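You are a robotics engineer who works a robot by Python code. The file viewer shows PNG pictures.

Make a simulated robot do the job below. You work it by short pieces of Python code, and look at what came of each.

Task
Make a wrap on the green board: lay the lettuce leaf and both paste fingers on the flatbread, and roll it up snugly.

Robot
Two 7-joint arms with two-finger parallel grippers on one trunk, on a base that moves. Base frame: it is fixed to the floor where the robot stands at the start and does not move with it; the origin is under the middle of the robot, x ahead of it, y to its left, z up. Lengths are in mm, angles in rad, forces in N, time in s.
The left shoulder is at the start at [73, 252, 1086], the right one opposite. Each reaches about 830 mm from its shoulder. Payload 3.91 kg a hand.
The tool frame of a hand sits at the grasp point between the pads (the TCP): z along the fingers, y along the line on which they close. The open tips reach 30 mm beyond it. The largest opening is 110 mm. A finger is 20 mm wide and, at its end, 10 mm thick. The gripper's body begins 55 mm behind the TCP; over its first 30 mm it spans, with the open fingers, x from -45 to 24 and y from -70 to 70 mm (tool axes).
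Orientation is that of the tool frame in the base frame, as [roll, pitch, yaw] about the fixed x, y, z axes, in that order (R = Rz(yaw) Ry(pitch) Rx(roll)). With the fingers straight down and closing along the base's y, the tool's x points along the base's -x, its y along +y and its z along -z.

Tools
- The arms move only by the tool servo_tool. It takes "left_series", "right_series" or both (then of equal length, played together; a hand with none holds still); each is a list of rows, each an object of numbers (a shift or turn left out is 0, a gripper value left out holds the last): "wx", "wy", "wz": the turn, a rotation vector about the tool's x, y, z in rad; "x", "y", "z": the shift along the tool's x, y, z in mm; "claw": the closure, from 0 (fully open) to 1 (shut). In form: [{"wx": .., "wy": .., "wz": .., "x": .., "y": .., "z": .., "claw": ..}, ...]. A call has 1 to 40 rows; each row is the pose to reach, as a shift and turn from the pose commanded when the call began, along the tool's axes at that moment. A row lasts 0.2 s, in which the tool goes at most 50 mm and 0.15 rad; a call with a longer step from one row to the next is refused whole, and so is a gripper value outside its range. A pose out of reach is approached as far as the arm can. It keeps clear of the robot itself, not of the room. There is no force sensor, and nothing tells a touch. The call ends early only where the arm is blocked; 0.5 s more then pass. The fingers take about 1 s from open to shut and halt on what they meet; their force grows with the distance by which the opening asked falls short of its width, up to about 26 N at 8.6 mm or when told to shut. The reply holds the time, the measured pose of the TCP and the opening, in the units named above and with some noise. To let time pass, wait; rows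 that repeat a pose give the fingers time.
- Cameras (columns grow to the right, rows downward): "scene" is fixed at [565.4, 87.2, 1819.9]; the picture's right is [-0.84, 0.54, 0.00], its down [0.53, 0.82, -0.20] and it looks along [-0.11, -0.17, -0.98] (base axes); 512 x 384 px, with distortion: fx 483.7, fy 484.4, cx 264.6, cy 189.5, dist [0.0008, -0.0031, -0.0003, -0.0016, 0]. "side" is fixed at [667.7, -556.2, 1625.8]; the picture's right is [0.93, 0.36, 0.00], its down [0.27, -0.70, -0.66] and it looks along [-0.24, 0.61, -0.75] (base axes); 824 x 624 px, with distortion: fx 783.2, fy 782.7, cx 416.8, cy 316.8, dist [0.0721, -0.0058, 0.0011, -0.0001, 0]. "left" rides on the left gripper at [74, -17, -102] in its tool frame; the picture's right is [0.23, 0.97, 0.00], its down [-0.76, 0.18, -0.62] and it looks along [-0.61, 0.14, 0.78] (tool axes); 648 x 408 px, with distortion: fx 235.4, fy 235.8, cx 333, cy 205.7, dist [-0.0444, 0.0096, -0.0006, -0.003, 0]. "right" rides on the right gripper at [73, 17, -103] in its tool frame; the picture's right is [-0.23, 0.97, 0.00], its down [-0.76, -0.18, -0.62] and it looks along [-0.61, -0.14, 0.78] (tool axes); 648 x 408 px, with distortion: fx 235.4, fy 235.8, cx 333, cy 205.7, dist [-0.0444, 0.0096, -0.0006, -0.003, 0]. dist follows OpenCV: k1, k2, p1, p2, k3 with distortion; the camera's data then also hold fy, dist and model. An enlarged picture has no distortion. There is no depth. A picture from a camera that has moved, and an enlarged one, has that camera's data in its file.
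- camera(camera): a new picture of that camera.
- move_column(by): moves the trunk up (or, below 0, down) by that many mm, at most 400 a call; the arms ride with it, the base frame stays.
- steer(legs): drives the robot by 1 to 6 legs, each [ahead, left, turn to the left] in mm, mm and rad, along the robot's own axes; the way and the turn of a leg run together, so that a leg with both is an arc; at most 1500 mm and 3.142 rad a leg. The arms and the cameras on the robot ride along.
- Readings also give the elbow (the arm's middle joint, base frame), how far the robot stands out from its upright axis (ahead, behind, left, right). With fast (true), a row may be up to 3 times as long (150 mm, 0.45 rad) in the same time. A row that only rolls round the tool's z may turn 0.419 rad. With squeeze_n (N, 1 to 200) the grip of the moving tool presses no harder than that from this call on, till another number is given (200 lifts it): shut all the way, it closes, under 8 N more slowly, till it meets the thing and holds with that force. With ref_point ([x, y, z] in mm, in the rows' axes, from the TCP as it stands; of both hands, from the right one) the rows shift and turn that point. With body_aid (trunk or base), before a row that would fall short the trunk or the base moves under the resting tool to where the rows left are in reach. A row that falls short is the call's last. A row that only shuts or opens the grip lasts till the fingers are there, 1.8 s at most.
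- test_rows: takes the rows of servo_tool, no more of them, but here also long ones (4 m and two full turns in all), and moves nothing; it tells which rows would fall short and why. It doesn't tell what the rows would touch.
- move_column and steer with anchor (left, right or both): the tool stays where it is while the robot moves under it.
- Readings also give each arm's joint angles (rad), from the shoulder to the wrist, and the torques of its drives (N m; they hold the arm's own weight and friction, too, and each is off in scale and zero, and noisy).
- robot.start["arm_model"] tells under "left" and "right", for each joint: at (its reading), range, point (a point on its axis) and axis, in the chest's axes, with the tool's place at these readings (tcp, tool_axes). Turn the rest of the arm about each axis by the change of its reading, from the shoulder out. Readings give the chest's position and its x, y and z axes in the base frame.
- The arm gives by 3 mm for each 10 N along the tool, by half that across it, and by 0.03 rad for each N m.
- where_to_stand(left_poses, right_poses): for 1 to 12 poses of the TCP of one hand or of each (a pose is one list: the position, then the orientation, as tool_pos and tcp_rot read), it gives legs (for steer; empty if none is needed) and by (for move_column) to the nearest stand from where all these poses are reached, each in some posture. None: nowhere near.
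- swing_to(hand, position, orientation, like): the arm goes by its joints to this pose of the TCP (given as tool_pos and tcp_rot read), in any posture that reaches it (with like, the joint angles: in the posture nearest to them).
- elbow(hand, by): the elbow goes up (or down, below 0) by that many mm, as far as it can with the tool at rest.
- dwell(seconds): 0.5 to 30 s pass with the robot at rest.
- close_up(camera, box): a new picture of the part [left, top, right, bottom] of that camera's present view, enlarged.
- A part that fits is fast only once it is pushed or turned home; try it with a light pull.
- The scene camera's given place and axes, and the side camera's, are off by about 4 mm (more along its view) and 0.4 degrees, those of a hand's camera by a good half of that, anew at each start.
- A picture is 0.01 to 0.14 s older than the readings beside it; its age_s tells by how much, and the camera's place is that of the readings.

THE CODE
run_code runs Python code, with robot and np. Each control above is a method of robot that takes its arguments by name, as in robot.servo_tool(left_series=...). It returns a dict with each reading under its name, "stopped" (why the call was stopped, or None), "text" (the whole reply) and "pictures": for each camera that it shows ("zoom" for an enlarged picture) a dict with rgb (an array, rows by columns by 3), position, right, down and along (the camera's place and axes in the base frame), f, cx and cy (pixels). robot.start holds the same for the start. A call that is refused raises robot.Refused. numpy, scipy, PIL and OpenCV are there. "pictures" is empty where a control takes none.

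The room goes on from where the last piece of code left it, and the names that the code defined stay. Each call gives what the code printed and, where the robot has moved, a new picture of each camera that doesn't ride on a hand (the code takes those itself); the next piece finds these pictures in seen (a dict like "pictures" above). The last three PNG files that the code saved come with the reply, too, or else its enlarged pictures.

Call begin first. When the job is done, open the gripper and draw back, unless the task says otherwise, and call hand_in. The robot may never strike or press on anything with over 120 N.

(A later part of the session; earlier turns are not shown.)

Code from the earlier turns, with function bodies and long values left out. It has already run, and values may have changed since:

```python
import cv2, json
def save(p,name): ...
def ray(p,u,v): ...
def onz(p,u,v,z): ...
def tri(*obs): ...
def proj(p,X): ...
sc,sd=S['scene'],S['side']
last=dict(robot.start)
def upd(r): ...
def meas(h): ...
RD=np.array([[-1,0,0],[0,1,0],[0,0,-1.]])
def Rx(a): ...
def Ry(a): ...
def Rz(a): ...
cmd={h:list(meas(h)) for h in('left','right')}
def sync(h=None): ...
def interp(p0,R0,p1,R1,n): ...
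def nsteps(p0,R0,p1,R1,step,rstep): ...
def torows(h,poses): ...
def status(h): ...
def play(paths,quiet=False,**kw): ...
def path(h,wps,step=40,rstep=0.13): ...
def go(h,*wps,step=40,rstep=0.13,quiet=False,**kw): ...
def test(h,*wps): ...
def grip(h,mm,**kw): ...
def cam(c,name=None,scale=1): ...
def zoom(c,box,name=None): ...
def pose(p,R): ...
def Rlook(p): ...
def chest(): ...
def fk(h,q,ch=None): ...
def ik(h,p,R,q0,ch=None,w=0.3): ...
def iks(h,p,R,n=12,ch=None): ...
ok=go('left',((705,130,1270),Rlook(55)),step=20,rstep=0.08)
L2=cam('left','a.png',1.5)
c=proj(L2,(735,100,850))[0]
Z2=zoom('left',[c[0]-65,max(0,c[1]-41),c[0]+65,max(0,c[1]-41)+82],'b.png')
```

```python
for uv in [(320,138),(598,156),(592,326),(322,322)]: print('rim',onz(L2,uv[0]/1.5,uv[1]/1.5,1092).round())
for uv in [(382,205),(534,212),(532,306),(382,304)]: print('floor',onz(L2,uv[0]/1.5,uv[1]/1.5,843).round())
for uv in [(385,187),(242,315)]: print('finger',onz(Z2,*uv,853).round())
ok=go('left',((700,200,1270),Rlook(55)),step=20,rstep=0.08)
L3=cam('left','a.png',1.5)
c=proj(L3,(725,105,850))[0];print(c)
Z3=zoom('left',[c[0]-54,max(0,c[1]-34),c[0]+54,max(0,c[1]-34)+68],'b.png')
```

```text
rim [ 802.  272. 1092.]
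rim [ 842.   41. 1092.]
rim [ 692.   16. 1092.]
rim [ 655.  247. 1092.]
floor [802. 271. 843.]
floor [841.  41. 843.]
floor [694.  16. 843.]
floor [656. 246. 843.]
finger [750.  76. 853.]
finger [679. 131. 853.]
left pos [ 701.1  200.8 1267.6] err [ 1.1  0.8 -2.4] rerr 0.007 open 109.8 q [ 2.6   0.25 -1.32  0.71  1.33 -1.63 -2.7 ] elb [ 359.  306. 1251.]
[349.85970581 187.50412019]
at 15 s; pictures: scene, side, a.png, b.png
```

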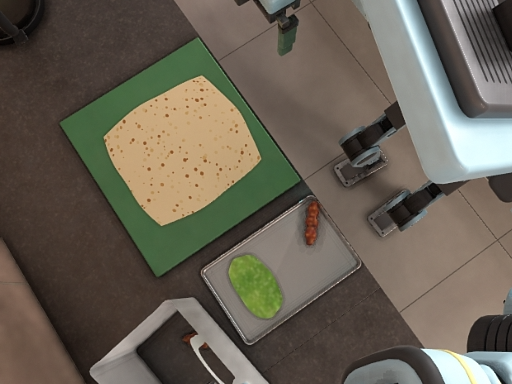

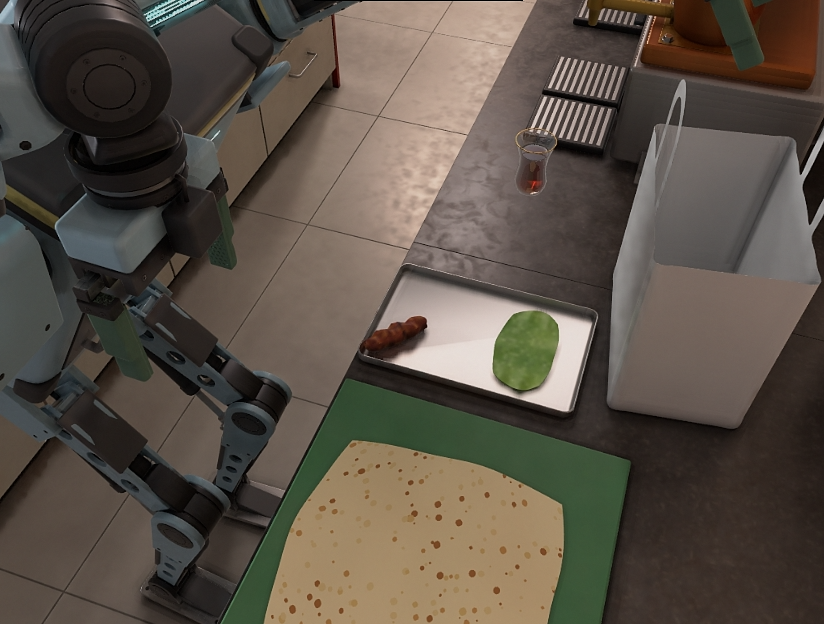

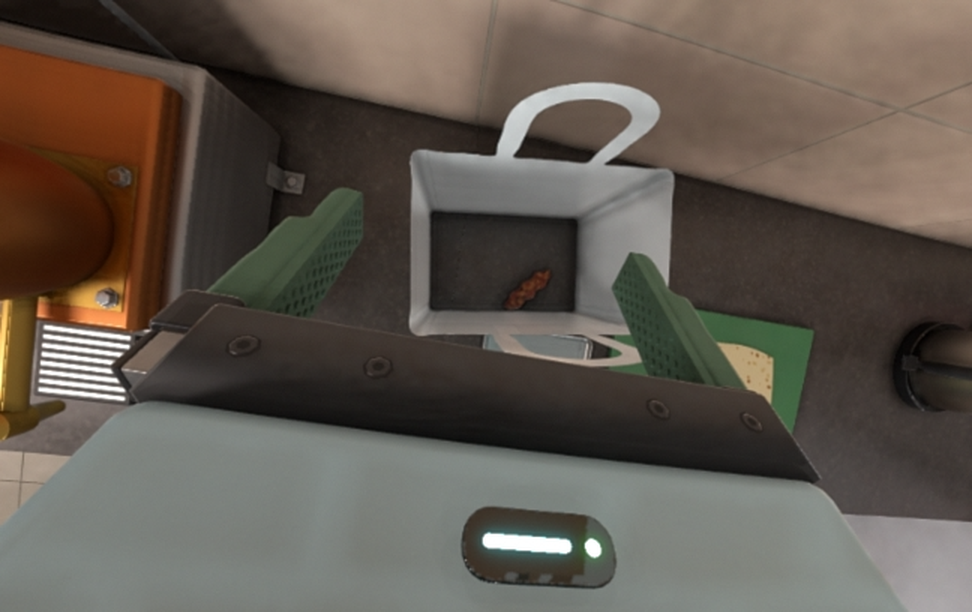

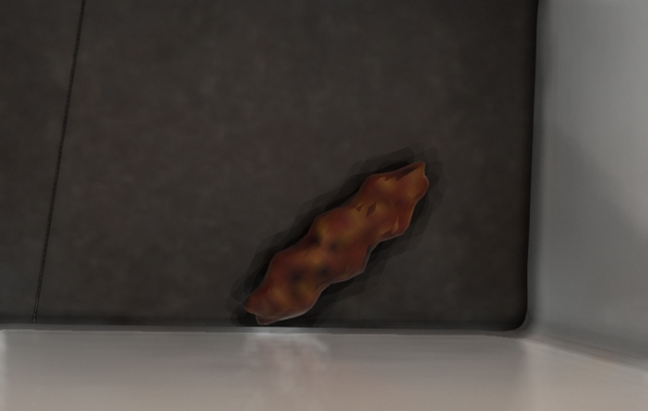

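```python
ok=go('left',((600,200,1280),Rlook(50)),((480,200,1200),Rlook(60)),((450,160,1120),Rz(-170)@RD),((450,160,1120),Rz(-90)@RD),((430,160,1100),RD))
for uv in [(352,186),(387,168),(383,236),(369,219)]: print('foot',onz(sc,*uv,20).round())
for uv in [(272,527),(283,493),(235,590)]: print('foot side',onz(sd,*uv,20).round())
for uv in [(330,98),(700,178),(900,236)]: print('back edge',onz(L2,uv[0]/1.5,uv[1]/1.5,843).round())
for uv in [(0,237),(84,380)]: print('back edge sc',onz(sc,*uv,843).round())
for uv in [(175,0),(430,350)]: print('front edge sc',onz(sc,*uv,843).round())
for uv in [(225,130),(212,290),(128,60),(80,320)]: print('machine',onz(L2,uv[0]/1.5,uv[1]/1.5,843).round())
zoom('scene',[320,90,470,250],'a.png');zoom('side',[100,300,380,624],'b.png')
```

```text
left pos [ 430.5  159.5 1099.7] err [ 0.5 -0.5 -0.3] rerr 0.006 open 109.8 q [ 2.72  0.67 -1.69  1.9   2.11 -1.68  1.23] elb [ 304.  437. 1244.]
foot [ 79. -53.  20.]
foot [-74. -38.  20.]
foot [ 91. 166.  20.]
foot [98. 86. 20.]
foot side [89. 64. 20.]
foot side [ 73. 145.  20.]
foot side [ 84. -86.  20.]
back edge [939. 369. 843.]
back edge [ 962. -233.  843.]
back edge [ 961. -689.  843.]
back edge sc [ 958. -288.  843.]
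back edge sc [947.  44. 843.]
front edge sc [ 391. -552.  843.]
front edge sc [360. 359. 843.]
machine [861. 502. 843.]
machine [633. 486. 843.]
machine [927. 638. 843.]
machine [559. 653. 843.]
at 23 s; pictures: scene, side, a.png, b.png
```

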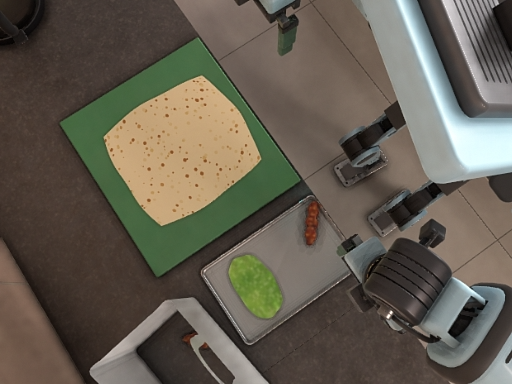

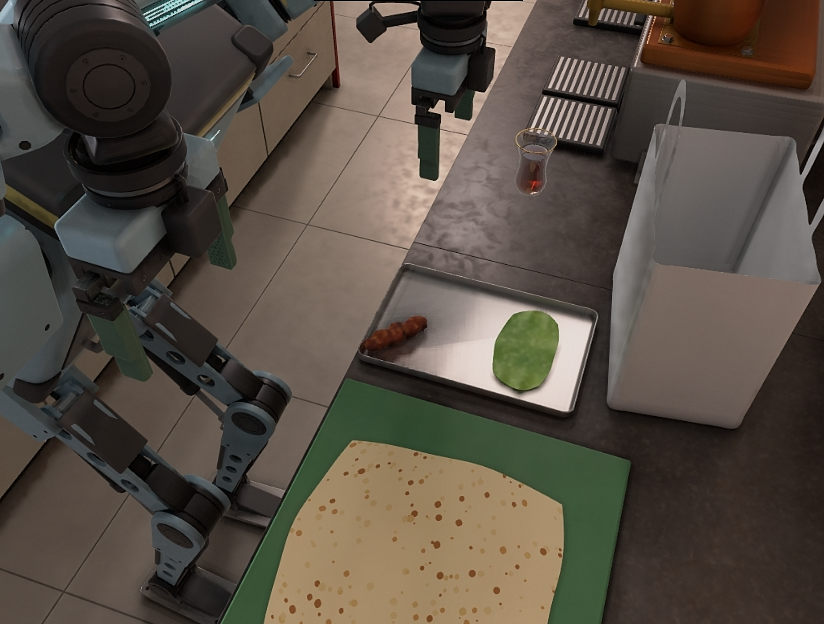

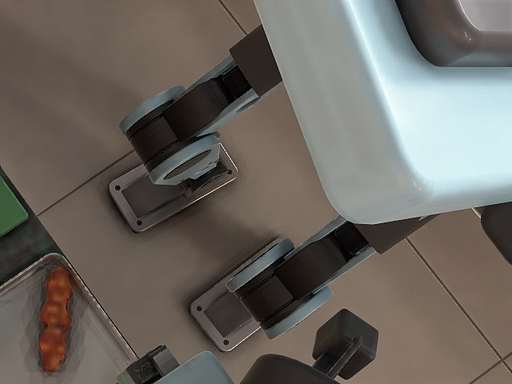

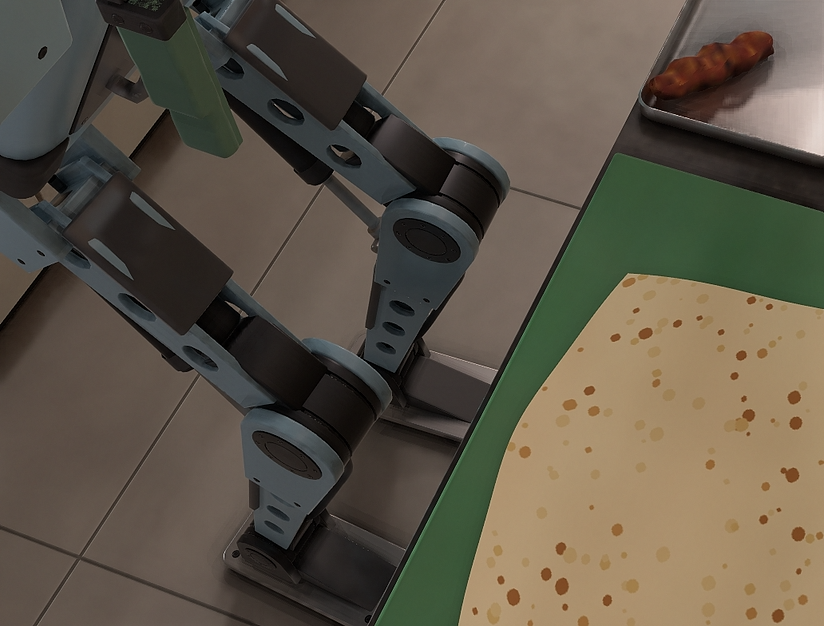

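```python
test('right',((356,-300,1150),Rz(-90)@Ry(-25)@RD))
test('right',((356,-300,1150),Rz(-45)@Ry(-25)@RD))
o=iks('right',(400,-300,1050),RD)
```

```text
every row is in reach
every row is in reach
0.22 [ 0.28  2.34  0.44  2.12  2.27 -1.27  0.72] [ 160. -480. 1312.]
0.19 [ 0.31  2.38  0.4   2.12 -0.85  1.24 -2.45] [ 157. -473. 1321.]
0.0 [ 2.12  1.08 -1.06  2.12 -1.27  2.01 -2.03] [ 252. -533. 1102.]
0.0 [ 2.12  1.08 -1.06  2.12 -1.27  2.01 -2.03] [ 252. -533. 1102.]
0.0 [ 2.12  1.08 -1.06  2.12  1.87 -2.01  1.11] [ 252. -533. 1102.]
0.0 [ 2.12  1.08 -1.06  2.12  1.87 -2.01  1.11] [ 252. -533. 1102.]
at 23 s; pictures: scene, side
```

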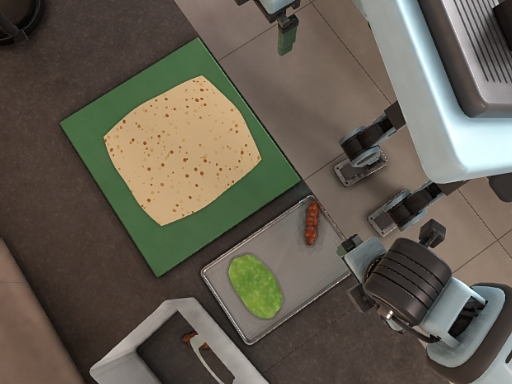

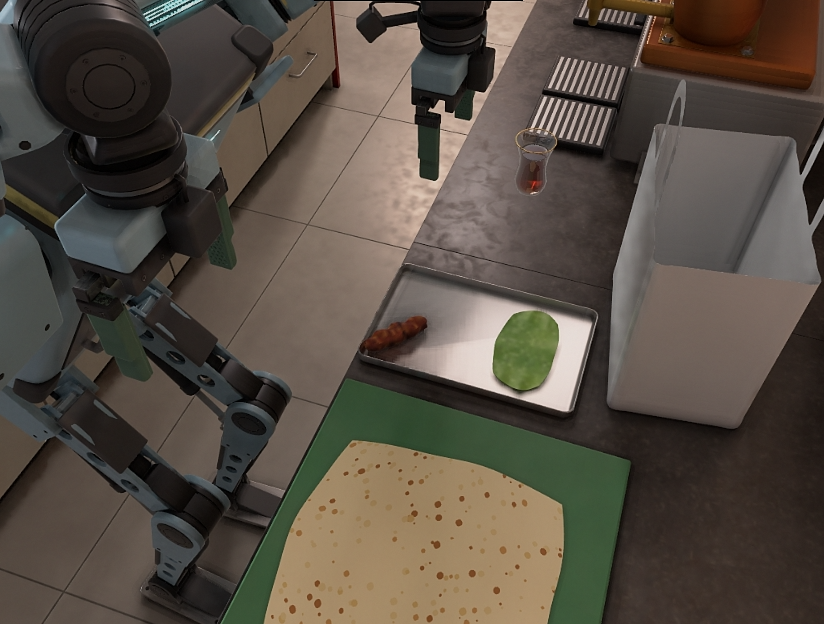

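```python
go('right',((356,-300,1150),Rz(-90)@Ry(-25)@RD))
R1=cam('right','a.png',1.5)
```

```text
right pos [ 355.4 -301.3 1148.1] err [-0.6 -1.3 -1.9] rerr 0.007 open 110.2 q [ 0.35  2.47  0.71  2.11 -0.91  1.74 -0.69] elb [ 147. -443. 1349.]
at 26 s; pictures: scene, side, a.png
```

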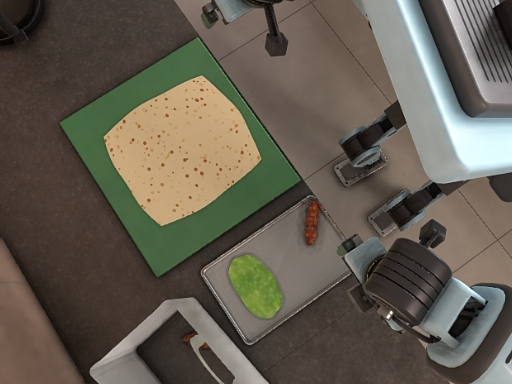

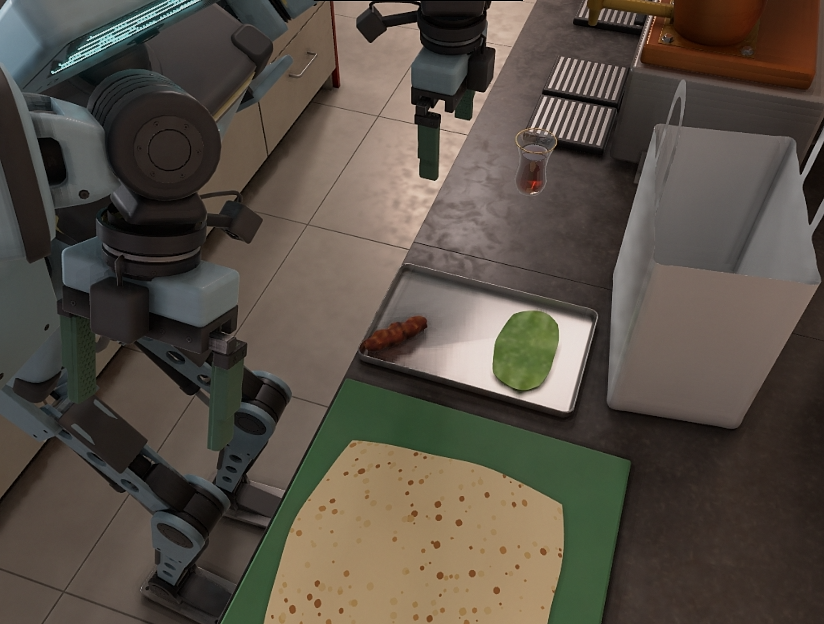

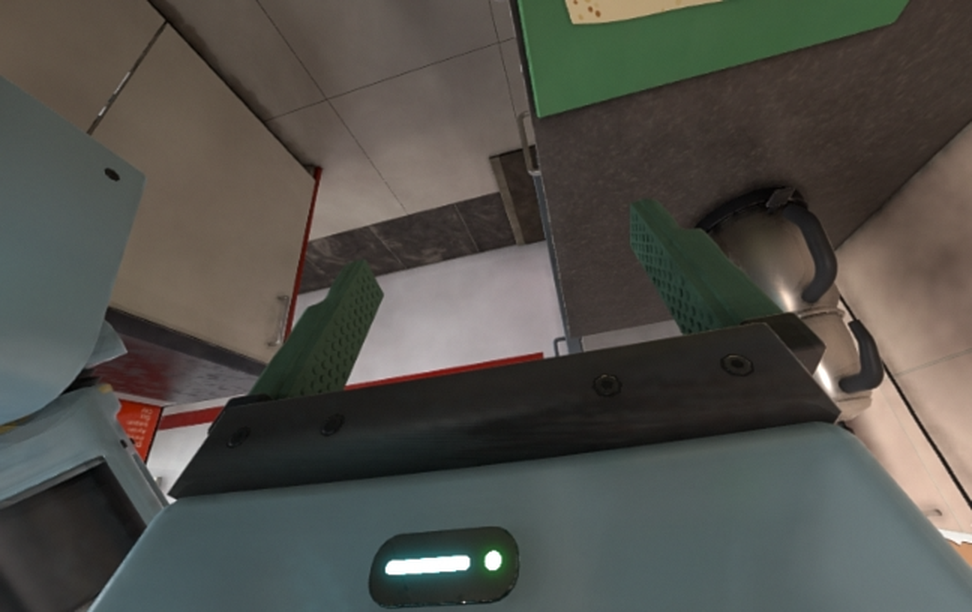

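```python
go('right',((330,-290,1150),RD))
r=upd(robot.steer(legs=[[100,-200,0]]));print(r['text']);sync()
```

```text
right pos [ 329.5 -288.7 1149.5] err [-0.5  1.3 -0.5] rerr 0.007 open 110.2 q [ 0.2   2.1   1.03  2.13 -0.8   1.77 -2.15] elb [ 148. -527. 1263.]
time_s: 31.2
left_tool_pos: [529.9, -35.0, 1099.3]
left_tcp_rot: [3.138, 0.001, -3.139]
left_opening: 109.8
left_joint angles: [2.721, 0.672, -1.693, 1.897, 2.107, -1.674, 1.223]
left_joint torques: [14.76, -1.46, 7.42, -2.22, 0.07, 0.03, -0.13]
left_elbow: [402.3, 238.5, 1244.5]
right_tool_pos: [428.4, -483.3, 1151.1]
right_tcp_rot: [3.14, -0.001, -3.137]
right_opening: 110.2
right_joint angles: [0.202, 2.094, 1.025, 2.133, -0.799, 1.768, -2.147]
right_joint torques: [7.62, 8.6, 5.62, -4.22, -0.05, -0.1, -0.07]
right_elbow: [248.7, -721.8, 1259.4]
trunk travel left (down, up): [-350.0, 164.0]
robot x, y, heading: [95.1, -196.2, 0.001]
stands out: [478.0, 306.0, 502.0, 602.0]
chest position: [156.7, -195.7, 1096.4]
chest axes: [[0.8598, 0.0011, -0.5106], [-0.0015, 1.0, -0.0004], [0.5106, 0.0011, 0.8598]]
at 31 s; pictures: scene, side
```

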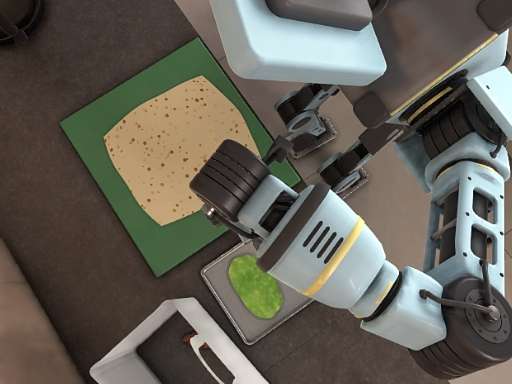

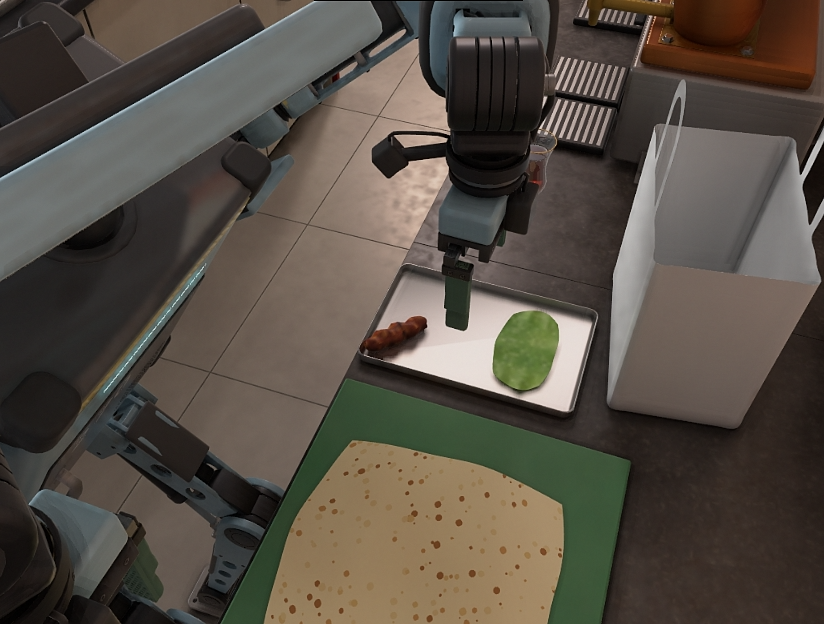

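```python
RB=Rz(9.5)@Ry(-10)@RD
test('left',((600,-50,1160),RB),((770,-50,1160),RB),((767,28,1140),RB),((767,28,1085),RB),((767,28,1140),RB),((800,-150,1140),RB),((800,-150,1085),RB))
```

```text
left hand would fall short: row 6, 7 (row 6: the arm is stretched; short by 81.0 mm and 0.0 rad; no clear posture reaches the last pose from here; it does with the base 100.0 mm ahead and 0.0 to the left; it does with the tool turned by [0.087, -0.524, 0.0] rad about the base axes; with body_aid the robot looks for a place from which the rows are in reach)
at 31 s; pictures: scene, side
```

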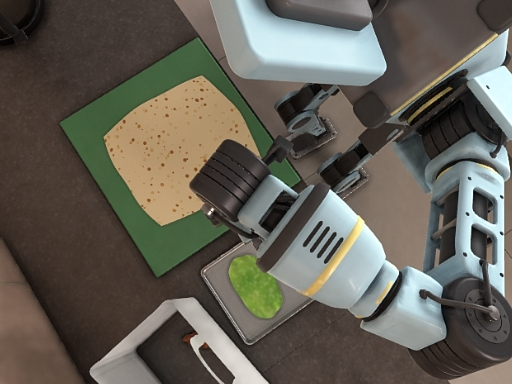

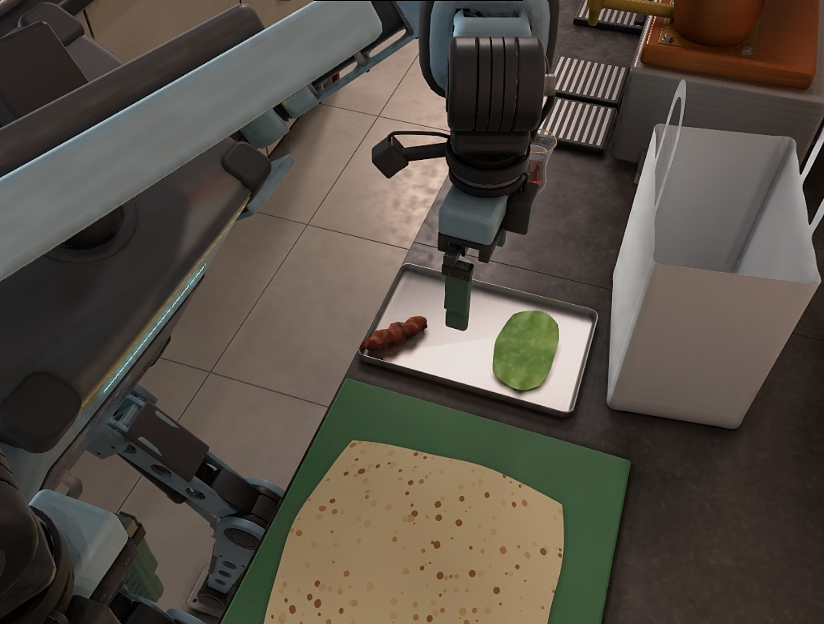

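```python
grip('left',40)
go('left',((580,-50,1160),RB),((750,-50,1150),RB),((767,-20,1150),RB),step=30)
print(np.round(fk('left',last['left_joint angles'])[2]))
L4=cam('left','a.png',1.5)
```

```text
left opening 40.7 None
left pos [ 765.4  -22.2 1149.6] err [-1.6 -2.2 -0.4] rerr 0.002 open 40.7 q [ 2.58  0.21 -1.74  0.73  1.82 -1.74  0.67] elb [ 470.   95. 1232.]
[[ 172.  -15. 1086.]
 [ 172.   55. 1086.]
 [ 259.   76. 1131.]
 [ 469.   96. 1234.]
 [ 561.   74. 1274.]
 [ 732.  -27. 1337.]
 [ 742.  -26. 1283.]]
at 35 s; pictures: scene, side, a.png
```

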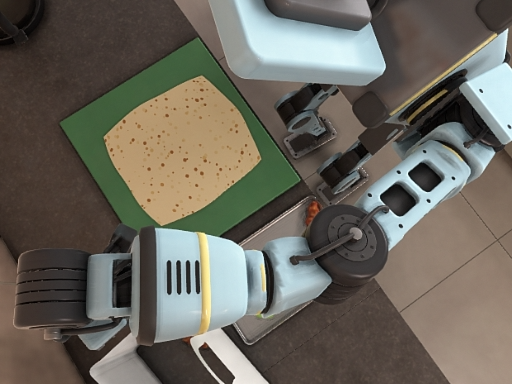

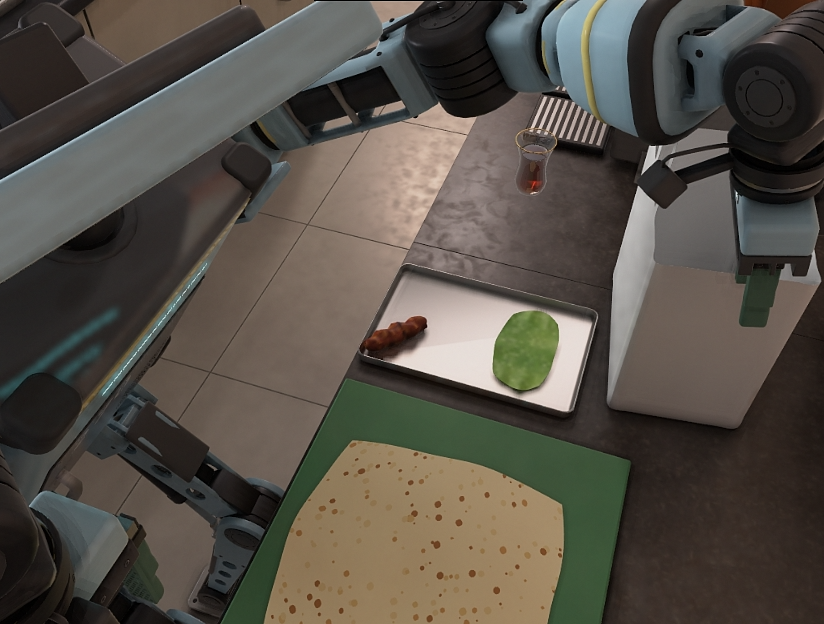

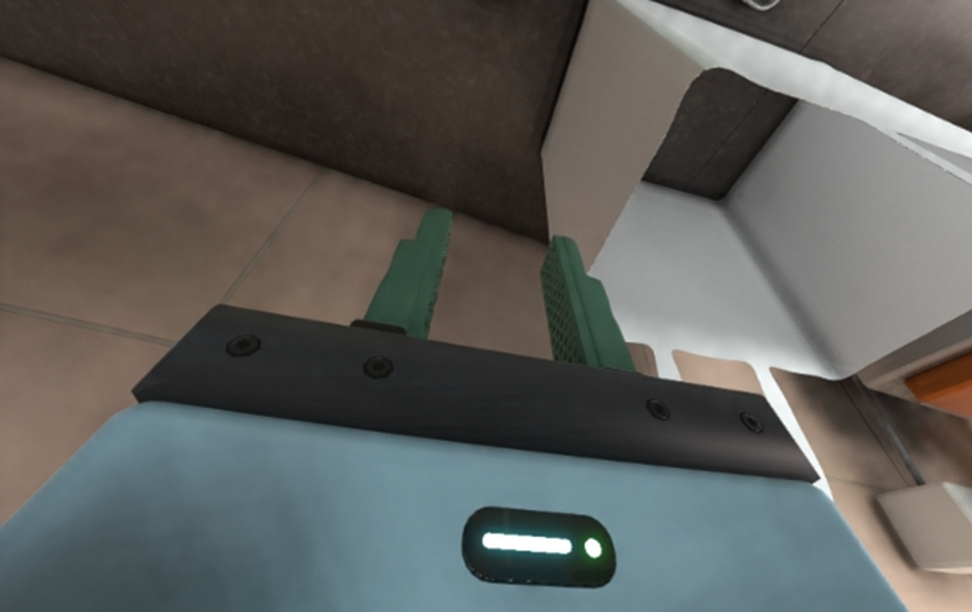

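```python
ub=Rz(9.5)@np.array([0,1.,0]);nb=Rz(9.5)@np.array([1.,0,0])
W=np.array([767,28.5,0.])
go('left',(W-85*ub+[0,0,1150],RB,0),step=20,quiet=True)
go('left',(W-85*ub+[0,0,1090],RB,0),step=20)
A0=zoom('side',[590,340,760,460])
def shift(a,b):
    ga=cv2.cvtColor(a['rgb'],cv2.COLOR_RGB2GRAY).astype(np.float32);gb=cv2.cvtColor(b['rgb'],cv2.COLOR_RGB2GRAY).astype(np.float32)
    return np.round(cv2.phaseCorrelate(cv2.GaussianBlur(ga,(0,0),2),cv2.GaussianBlur(gb,(0,0),2))[0],2), round(float(np.abs(cv2.GaussianBlur(ga-gb,(0,0),3)).max()),1)
print(last['left_joint torques'])
for d in (75,70,66):
    go('left',(W-d*ub+[0,0,1090],RB),step=3)
    A1=zoom('side',[590,340,760,460]);print(d,shift(A0,A1),last['left_joint torques'])
L4=cam('left','a.png',1.5)
save(A1,'b.png')
```

```text
left pos [ 782.3  -55.8 1089.7] err [ 1.3 -0.5 -0.3] rerr 0.004 open 109.7 q [ 2.49  0.16 -1.76  0.74  1.81 -1.64  0.73] elb [ 483.   77. 1208.]
[22.21, -0.28, 4.71, -1.33, 0.03, -0.01, -0.03]
left pos [ 781.9  -45.2 1087. ] err [ 2.5  0.3 -3. ] rerr 0.004 open 109.7 q [ 2.49  0.19 -1.76  0.78  1.8  -1.64  0.73] elb [ 484.   90. 1204.]
75 (array([-0.02, -0.02]), 82.2) [23.2, 0.52, 5.14, -1.54, -0.03, 0.12, -0.05]
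left pos [ 781.6  -42.1 1089.9] err [ 3.  -1.6 -0.1] rerr 0.004 open 109.7 q [ 2.5   0.2  -1.76  0.78  1.8  -1.64  0.73] elb [ 481.   94. 1209.]
70 (array([0.01, 0.01]), 87.9) [22.5, 0.89, 4.87, -1.34, 0.0, 0.07, -0.16]
left pos [ 780.2  -38.2 1090.8] err [ 2.3 -1.6  0.8] rerr 0.004 open 109.7 q [ 2.51  0.2  -1.81  0.79  1.84 -1.62  0.72] elb [ 479.   96. 1211.]
66 (array([0.03, 0.02]), 88.5) [21.97, 0.68, 5.71, -1.63, -0.05, 0.03, -0.19]
at 40 s; pictures: scene, side, a.png, b.png
```

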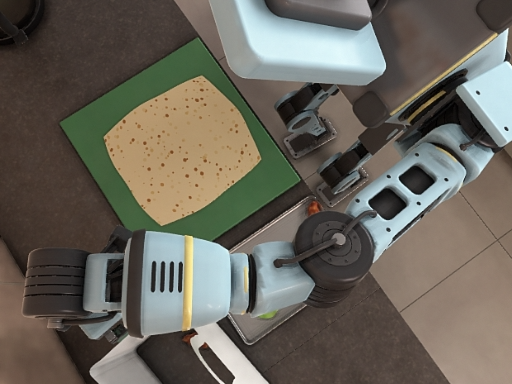

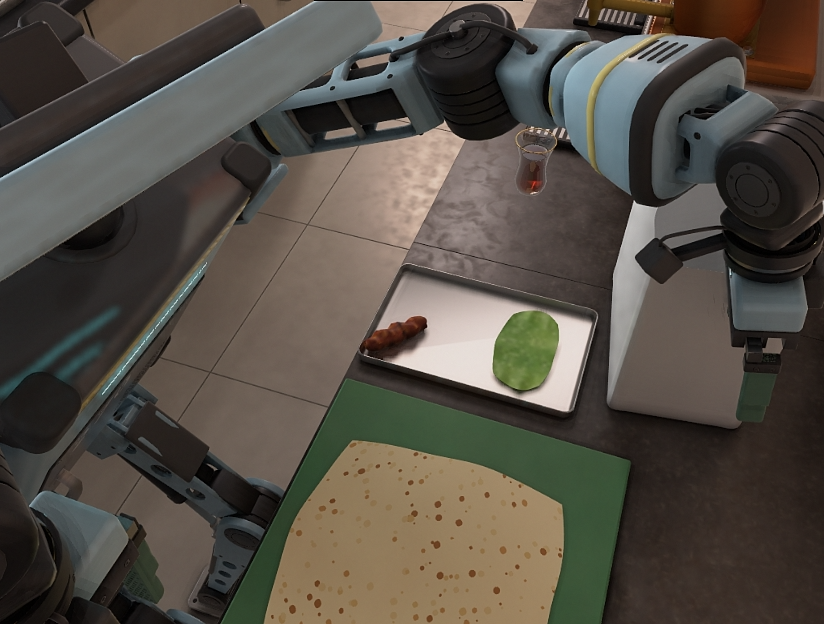

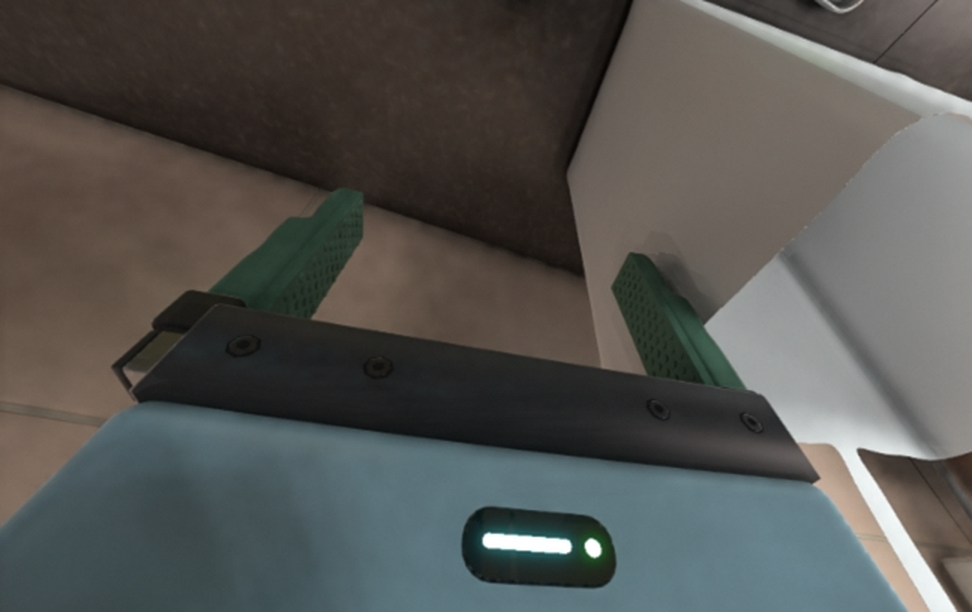

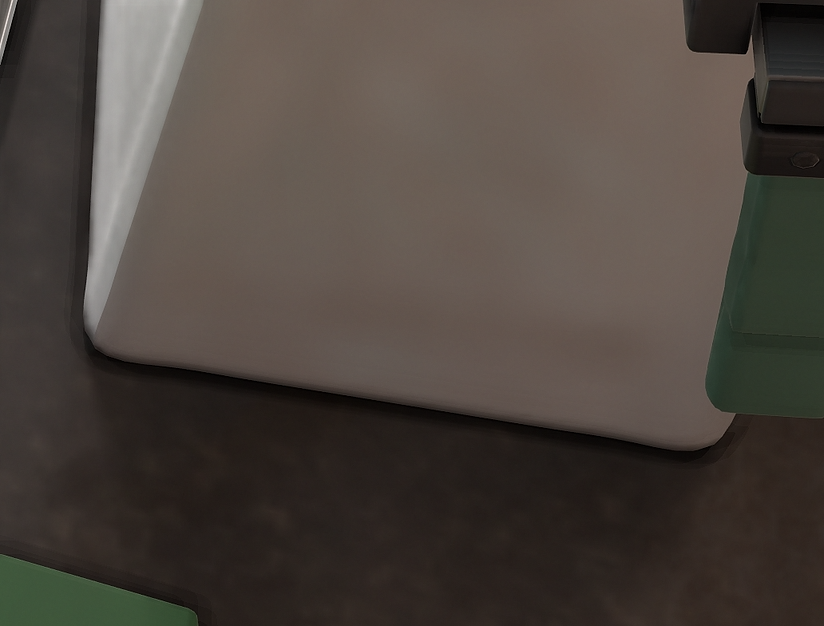

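```python
def tm(a,b,box,m=60):
    l,t,r_,bt=box
    ga=cv2.cvtColor(a['rgb'],cv2.COLOR_RGB2GRAY);gb=cv2.cvtColor(b['rgb'],cv2.COLOR_RGB2GRAY)
    L=max(0,l-m);T=max(0,t-m)
    res=cv2.matchTemplate(gb[T:bt+m,L:r_+m],ga[t:bt,l:r_],cv2.TM_CCOEFF_NORMED)
    _,mx,_,loc=cv2.minMaxLoc(res);return loc[0]+L-l,loc[1]+T-t,round(mx,3)
for d in (63,60,57):
    go('left',(W-d*ub+[0,0,1090],RB),step=3)
    A1=zoom('side',[590,340,760,460]);s=tm(A0,A1,(62,280,200,400));print(d,s,last['left_joint torques'])
    if abs(s[0])+abs(s[1])>3 or (meas('left')[0]-cmd['left'][0])@ub<-3.5: break
L4=cam('left','a.png',1.5)
save(A1,'b.png')
```

```text
left pos [ 778.5  -34.3 1089.9] err [ 1.1 -0.7 -0.1] rerr 0.004 open 109.7 q [ 2.52  0.22 -1.81  0.81  1.84 -1.62  0.73] elb [ 479.   99. 1213.]
63 (0, 0, 0.999) [21.81, 0.5, 5.59, -1.99, 0.01, 0.13, -0.13]
left pos [ 777.8  -31.6 1088.7] err [ 0.9 -0.9 -1.3] rerr 0.004 open 109.7 q [ 2.52  0.23 -1.8   0.81  1.84 -1.62  0.72] elb [ 476.  100. 1213.]
60 (0, 0, 0.999) [21.77, 0.87, 5.46, -1.9, 0.05, 0.21, 0.0]
left pos [ 779.   -28.2 1088.8] err [ 2.6 -0.5 -1.2] rerr 0.004 open 109.7 q [ 2.52  0.23 -1.8   0.82  1.84 -1.62  0.72] elb [ 478.  106. 1213.]
57 (0, 0, 0.999) [23.06, 0.69, 4.99, -2.11, 0.07, 0.16, -0.06]
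at 41 s; pictures: scene, side, a.png, b.png
```

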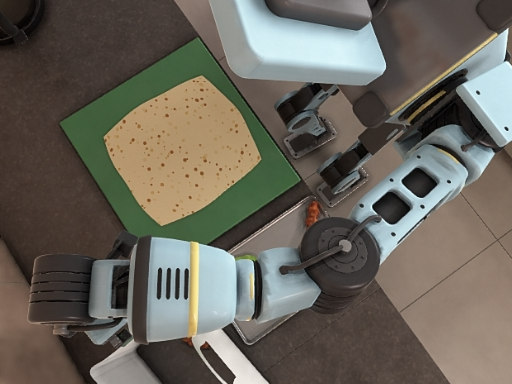

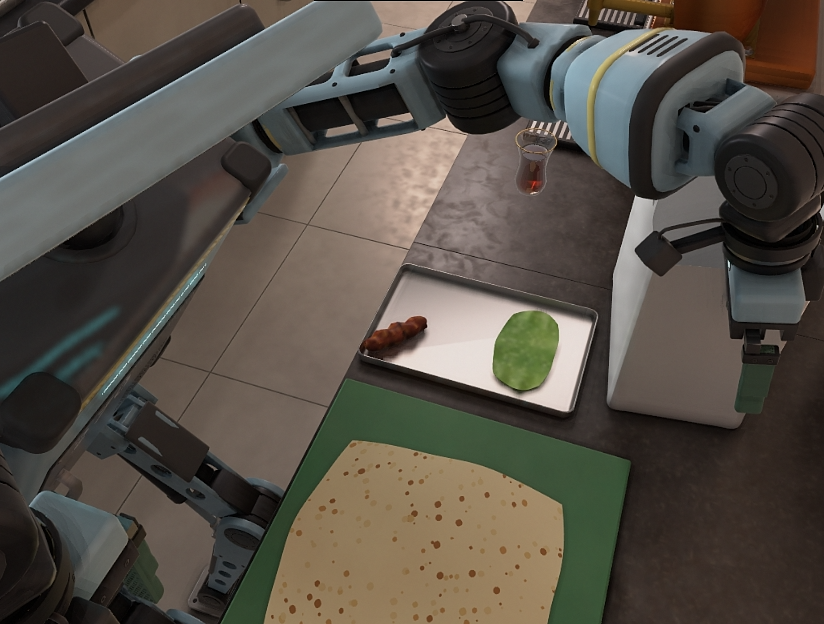

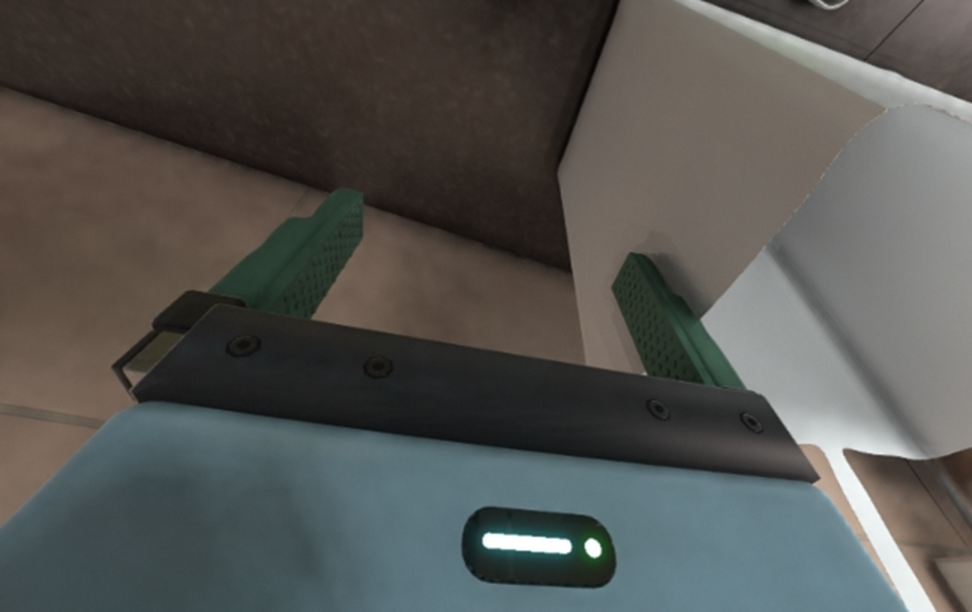

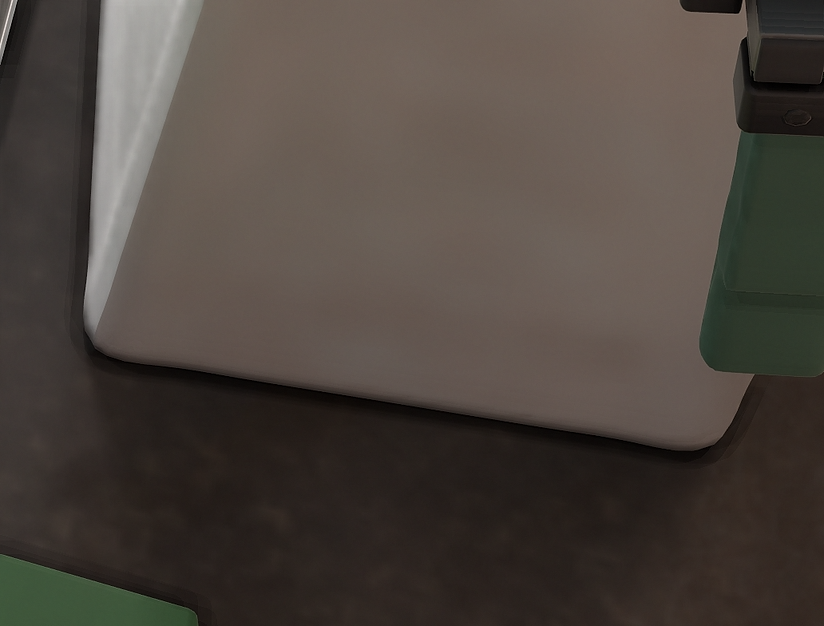

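```python
print(L4['position'])
for z in (1085,1092,1100):
  for uv in [(885,110),(800,208),(740,275),(702,317)]:
    p=onz(L4,uv[0]/1.5,uv[1]/1.5,z);print(z,'rim',p.round(),round((p-W)@ub,1))
for uv in [(620,5),(590,85),(560,170)]:
    p=onz(L4,uv[0]/1.5,uv[1]/1.5,846);print('bot',p.round(),round((p-W)@ub,1))
print(tri((L4,885/1.5,110/1.5),(sd,654,264),(L2,592/1.5,326/1.5)))
zoom('left',[380,130,540,290],'a.png')
zoom('scene',[80,300,180,384],'b.png')
```

```text
[ 692.5  -60.7 1177.7]
1085 rim [ 684.   33. 1085.] 18.0
1085 rim [ 711.   39. 1085.] 20.1
1085 rim [ 738.   46. 1085.] 21.6
1085 rim [ 760.   51. 1085.] 23.0
1092 rim [ 685.   26. 1092.] 10.9
1092 rim [ 709.   32. 1092.] 12.9
1092 rim [ 734.   38. 1092.] 14.3
1092 rim [ 755.   42. 1092.] 15.5
1100 rim [ 686.   18. 1100.] 2.8
1100 rim [ 708.   23. 1100.] 4.6
1100 rim [ 730.   28. 1100.] 5.9
1100 rim [ 749.   33. 1100.] 7.0
bot [699.  23. 846.] 5.9
bot [752.  31. 846.] 5.3
bot [827.  45. 846.] 6.5
(array([ 688.2,   18.4, 1096.6]), [3.3, 2.1, 3.8])
at 41 s; pictures: a.png, b.png
```

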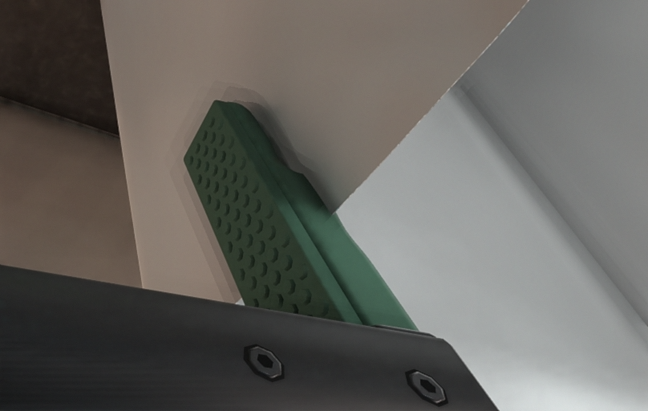

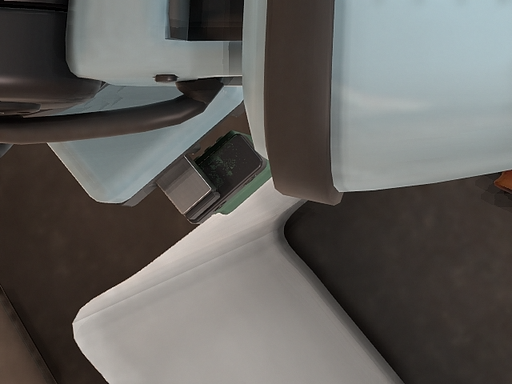

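```python
for d in (54,51,48,45):
    go('left',(W-d*ub+[0,0,1090],RB),step=3)
    A1=zoom('side',[590,340,760,460]);s=tm(A0,A1,(62,280,200,400));print(d,s,last['left_joint torques'])
    if abs(s[0])+abs(s[1])>3 or (meas('left')[0]-cmd['left'][0])@ub<-3.0: break
L4=cam('left','a.png',1.5)
zoom('left',[380,130,540,290],'b.png')
zoom('scene',[80,300,180,384],'c.png')
```

```text
left pos [ 777.1  -27.1 1089.1] err [ 1.2 -2.3 -0.9] rerr 0.004 open 109.7 q [ 2.52  0.24 -1.8   0.83  1.84 -1.62  0.73] elb [ 481.  110. 1215.]
54 (0, 0, 0.999) [21.65, -0.05, 4.99, -1.93, -0.03, 0.05, -0.09]
left pos [ 778.2  -22.8 1089.3] err [ 2.8 -1.  -0.7] rerr 0.004 open 109.7 q [ 2.52  0.26 -1.8   0.84  1.83 -1.62  0.73] elb [ 478.  113. 1210.]
51 (0, 0, 0.999) [22.04, 0.41, 5.09, -1.65, -0.01, 0.09, -0.1]
left pos [ 778.1  -20.9 1089.5] err [ 3.2 -2.1 -0.5] rerr 0.004 open 109.7 q [ 2.52  0.26 -1.8   0.84  1.83 -1.62  0.72] elb [ 475.  114. 1212.]
48 (0, 0, 0.999) [21.44, -0.17, 5.77, -2.24, -0.01, 0.02, -0.14]
left pos [ 776.5  -17.5 1088.3] err [ 2.1 -1.6 -1.7] rerr 0.004 open 109.7 q [ 2.52  0.27 -1.8   0.85  1.83 -1.62  0.72] elb [ 478.  116. 1212.]
45 (0, 0, 0.998) [23.03, 0.11, 5.65, -1.32, 0.03, 0.11, 0.03]
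at 44 s; pictures: scene, side, a.png, b.png, c.png
```

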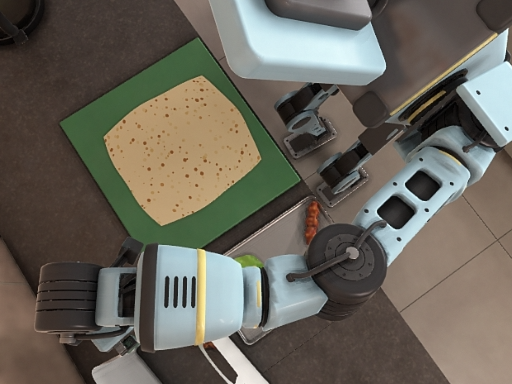

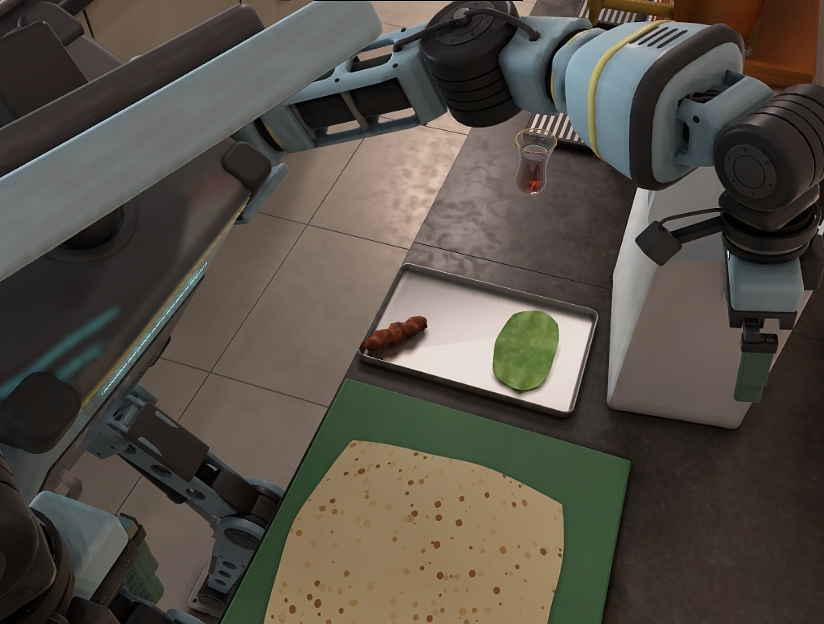

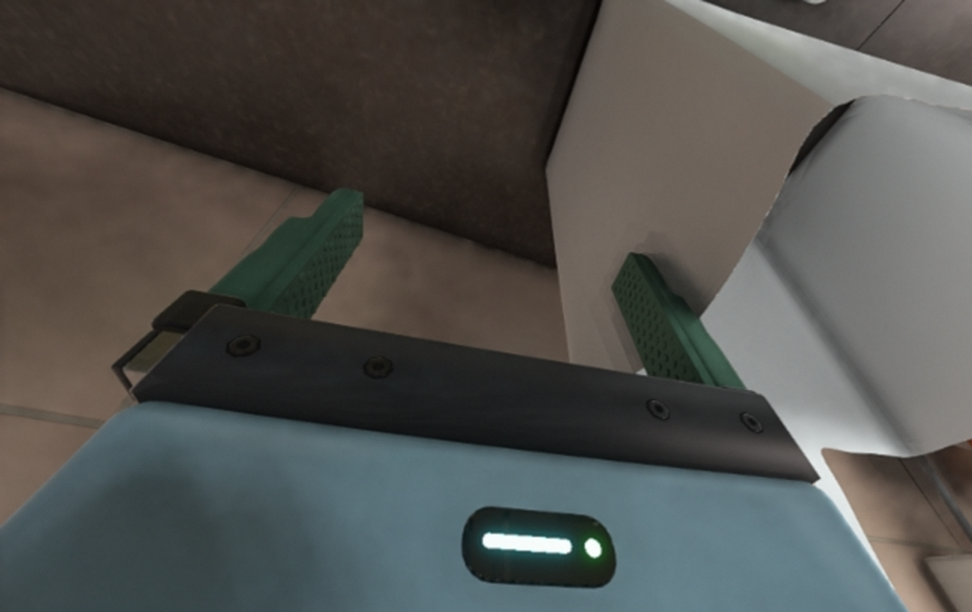

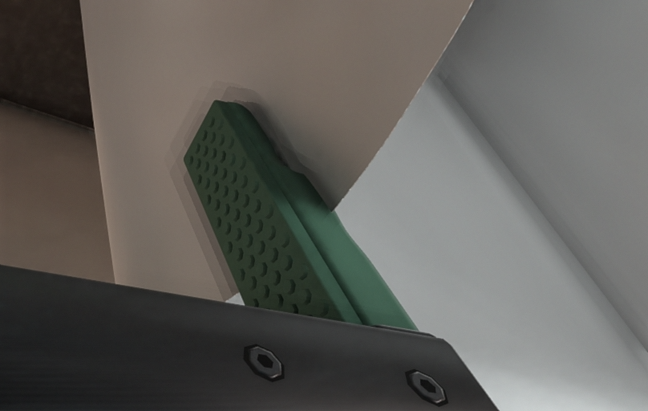

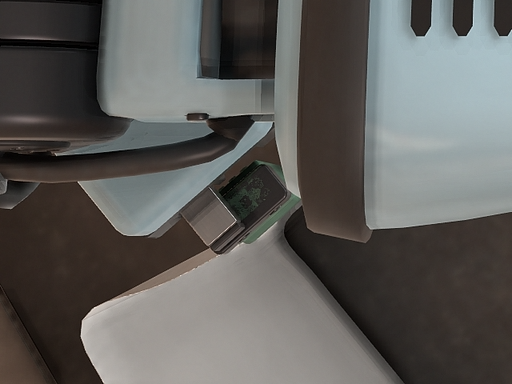

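```python
go('left',(W-90*ub+[0,0,1090],RB),step=10,quiet=True)
go('left',((700,-70,1130),RB),((520,-60,1130),RD),step=30)
zoom('side',[560,60,824,440],'a.png')
zoom('scene',[80,270,280,384],'b.png')
```

```text
left pos [ 521.1  -58.4 1132.6] err [1.1 1.6 2.6] rerr 0.005 open 109.7 q [ 2.75  0.61 -1.64  1.85  2.17 -1.72  1.27] elb [ 406.  223. 1259.]
at 48 s; pictures: scene, side, a.png, b.png
```

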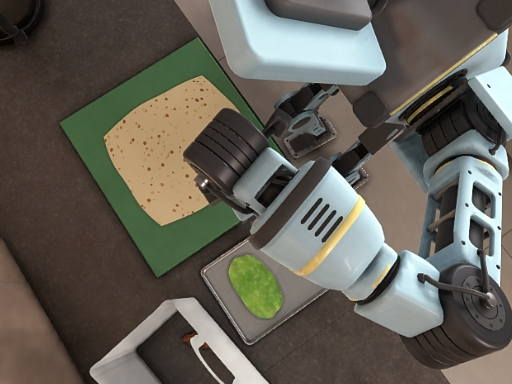

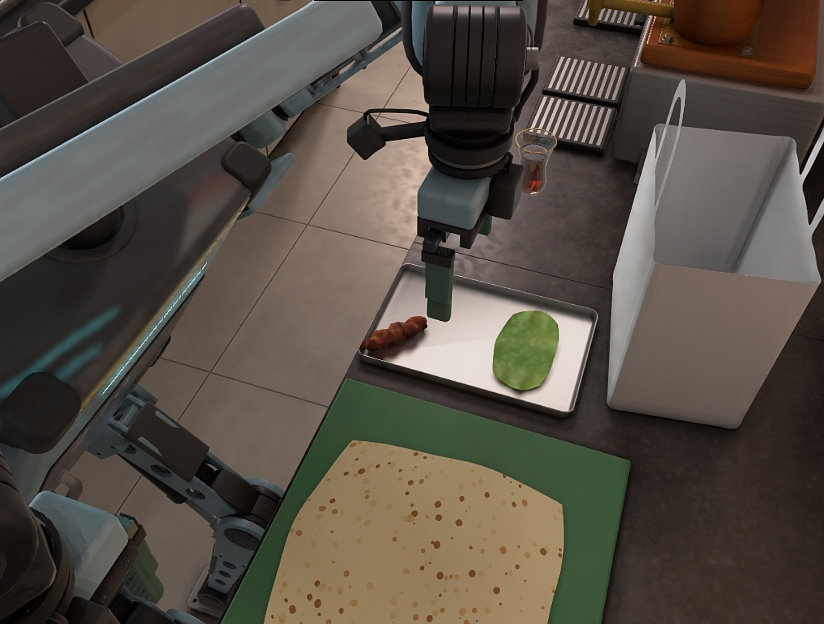

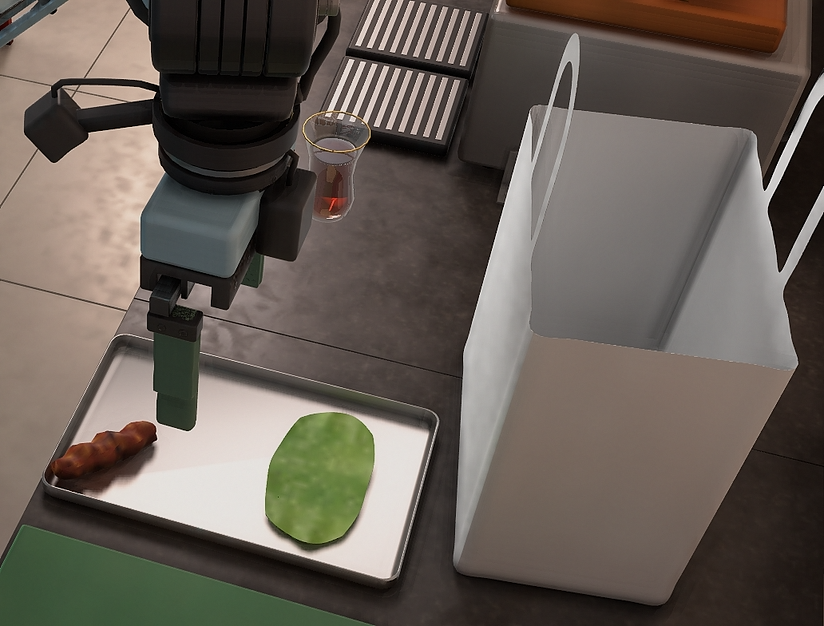

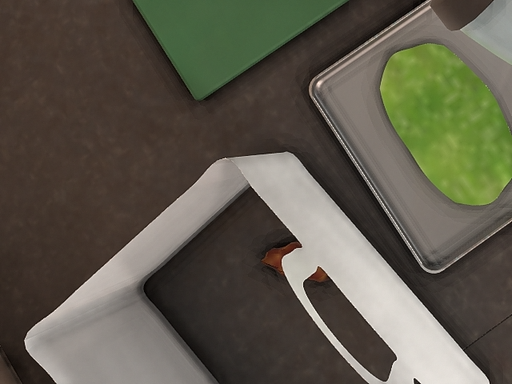

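```python
print('handle', tri((L2,525/1.5,345/1.5),(L3,590/1.5,364/1.5)))
print(tri((sc,205,366),(sd,683,81)))
RH=Rz(5)@Ry(-88)@RD
test('left',((540,60,1150),Ry(-45)@RD),((590,120,1165),RH),((680,131,1165),RH),((680,131,1250),RH))
```

```text
handle (array([ 655.2,   70.7, 1072.4]), [6.6, 6.6])
(array([ 668.2,  123.5, 1223.4]), [3.9, 3.9])
left hand would fall short: row 2 (row 2: joint 4 at its end (1 is at the shoulder); short by 25.0 mm and 0.244 rad; another posture of the arm reaches the last pose; with body_aid the robot looks for a place from which the rows are in reach)
at 48 s; pictures: scene, side
```

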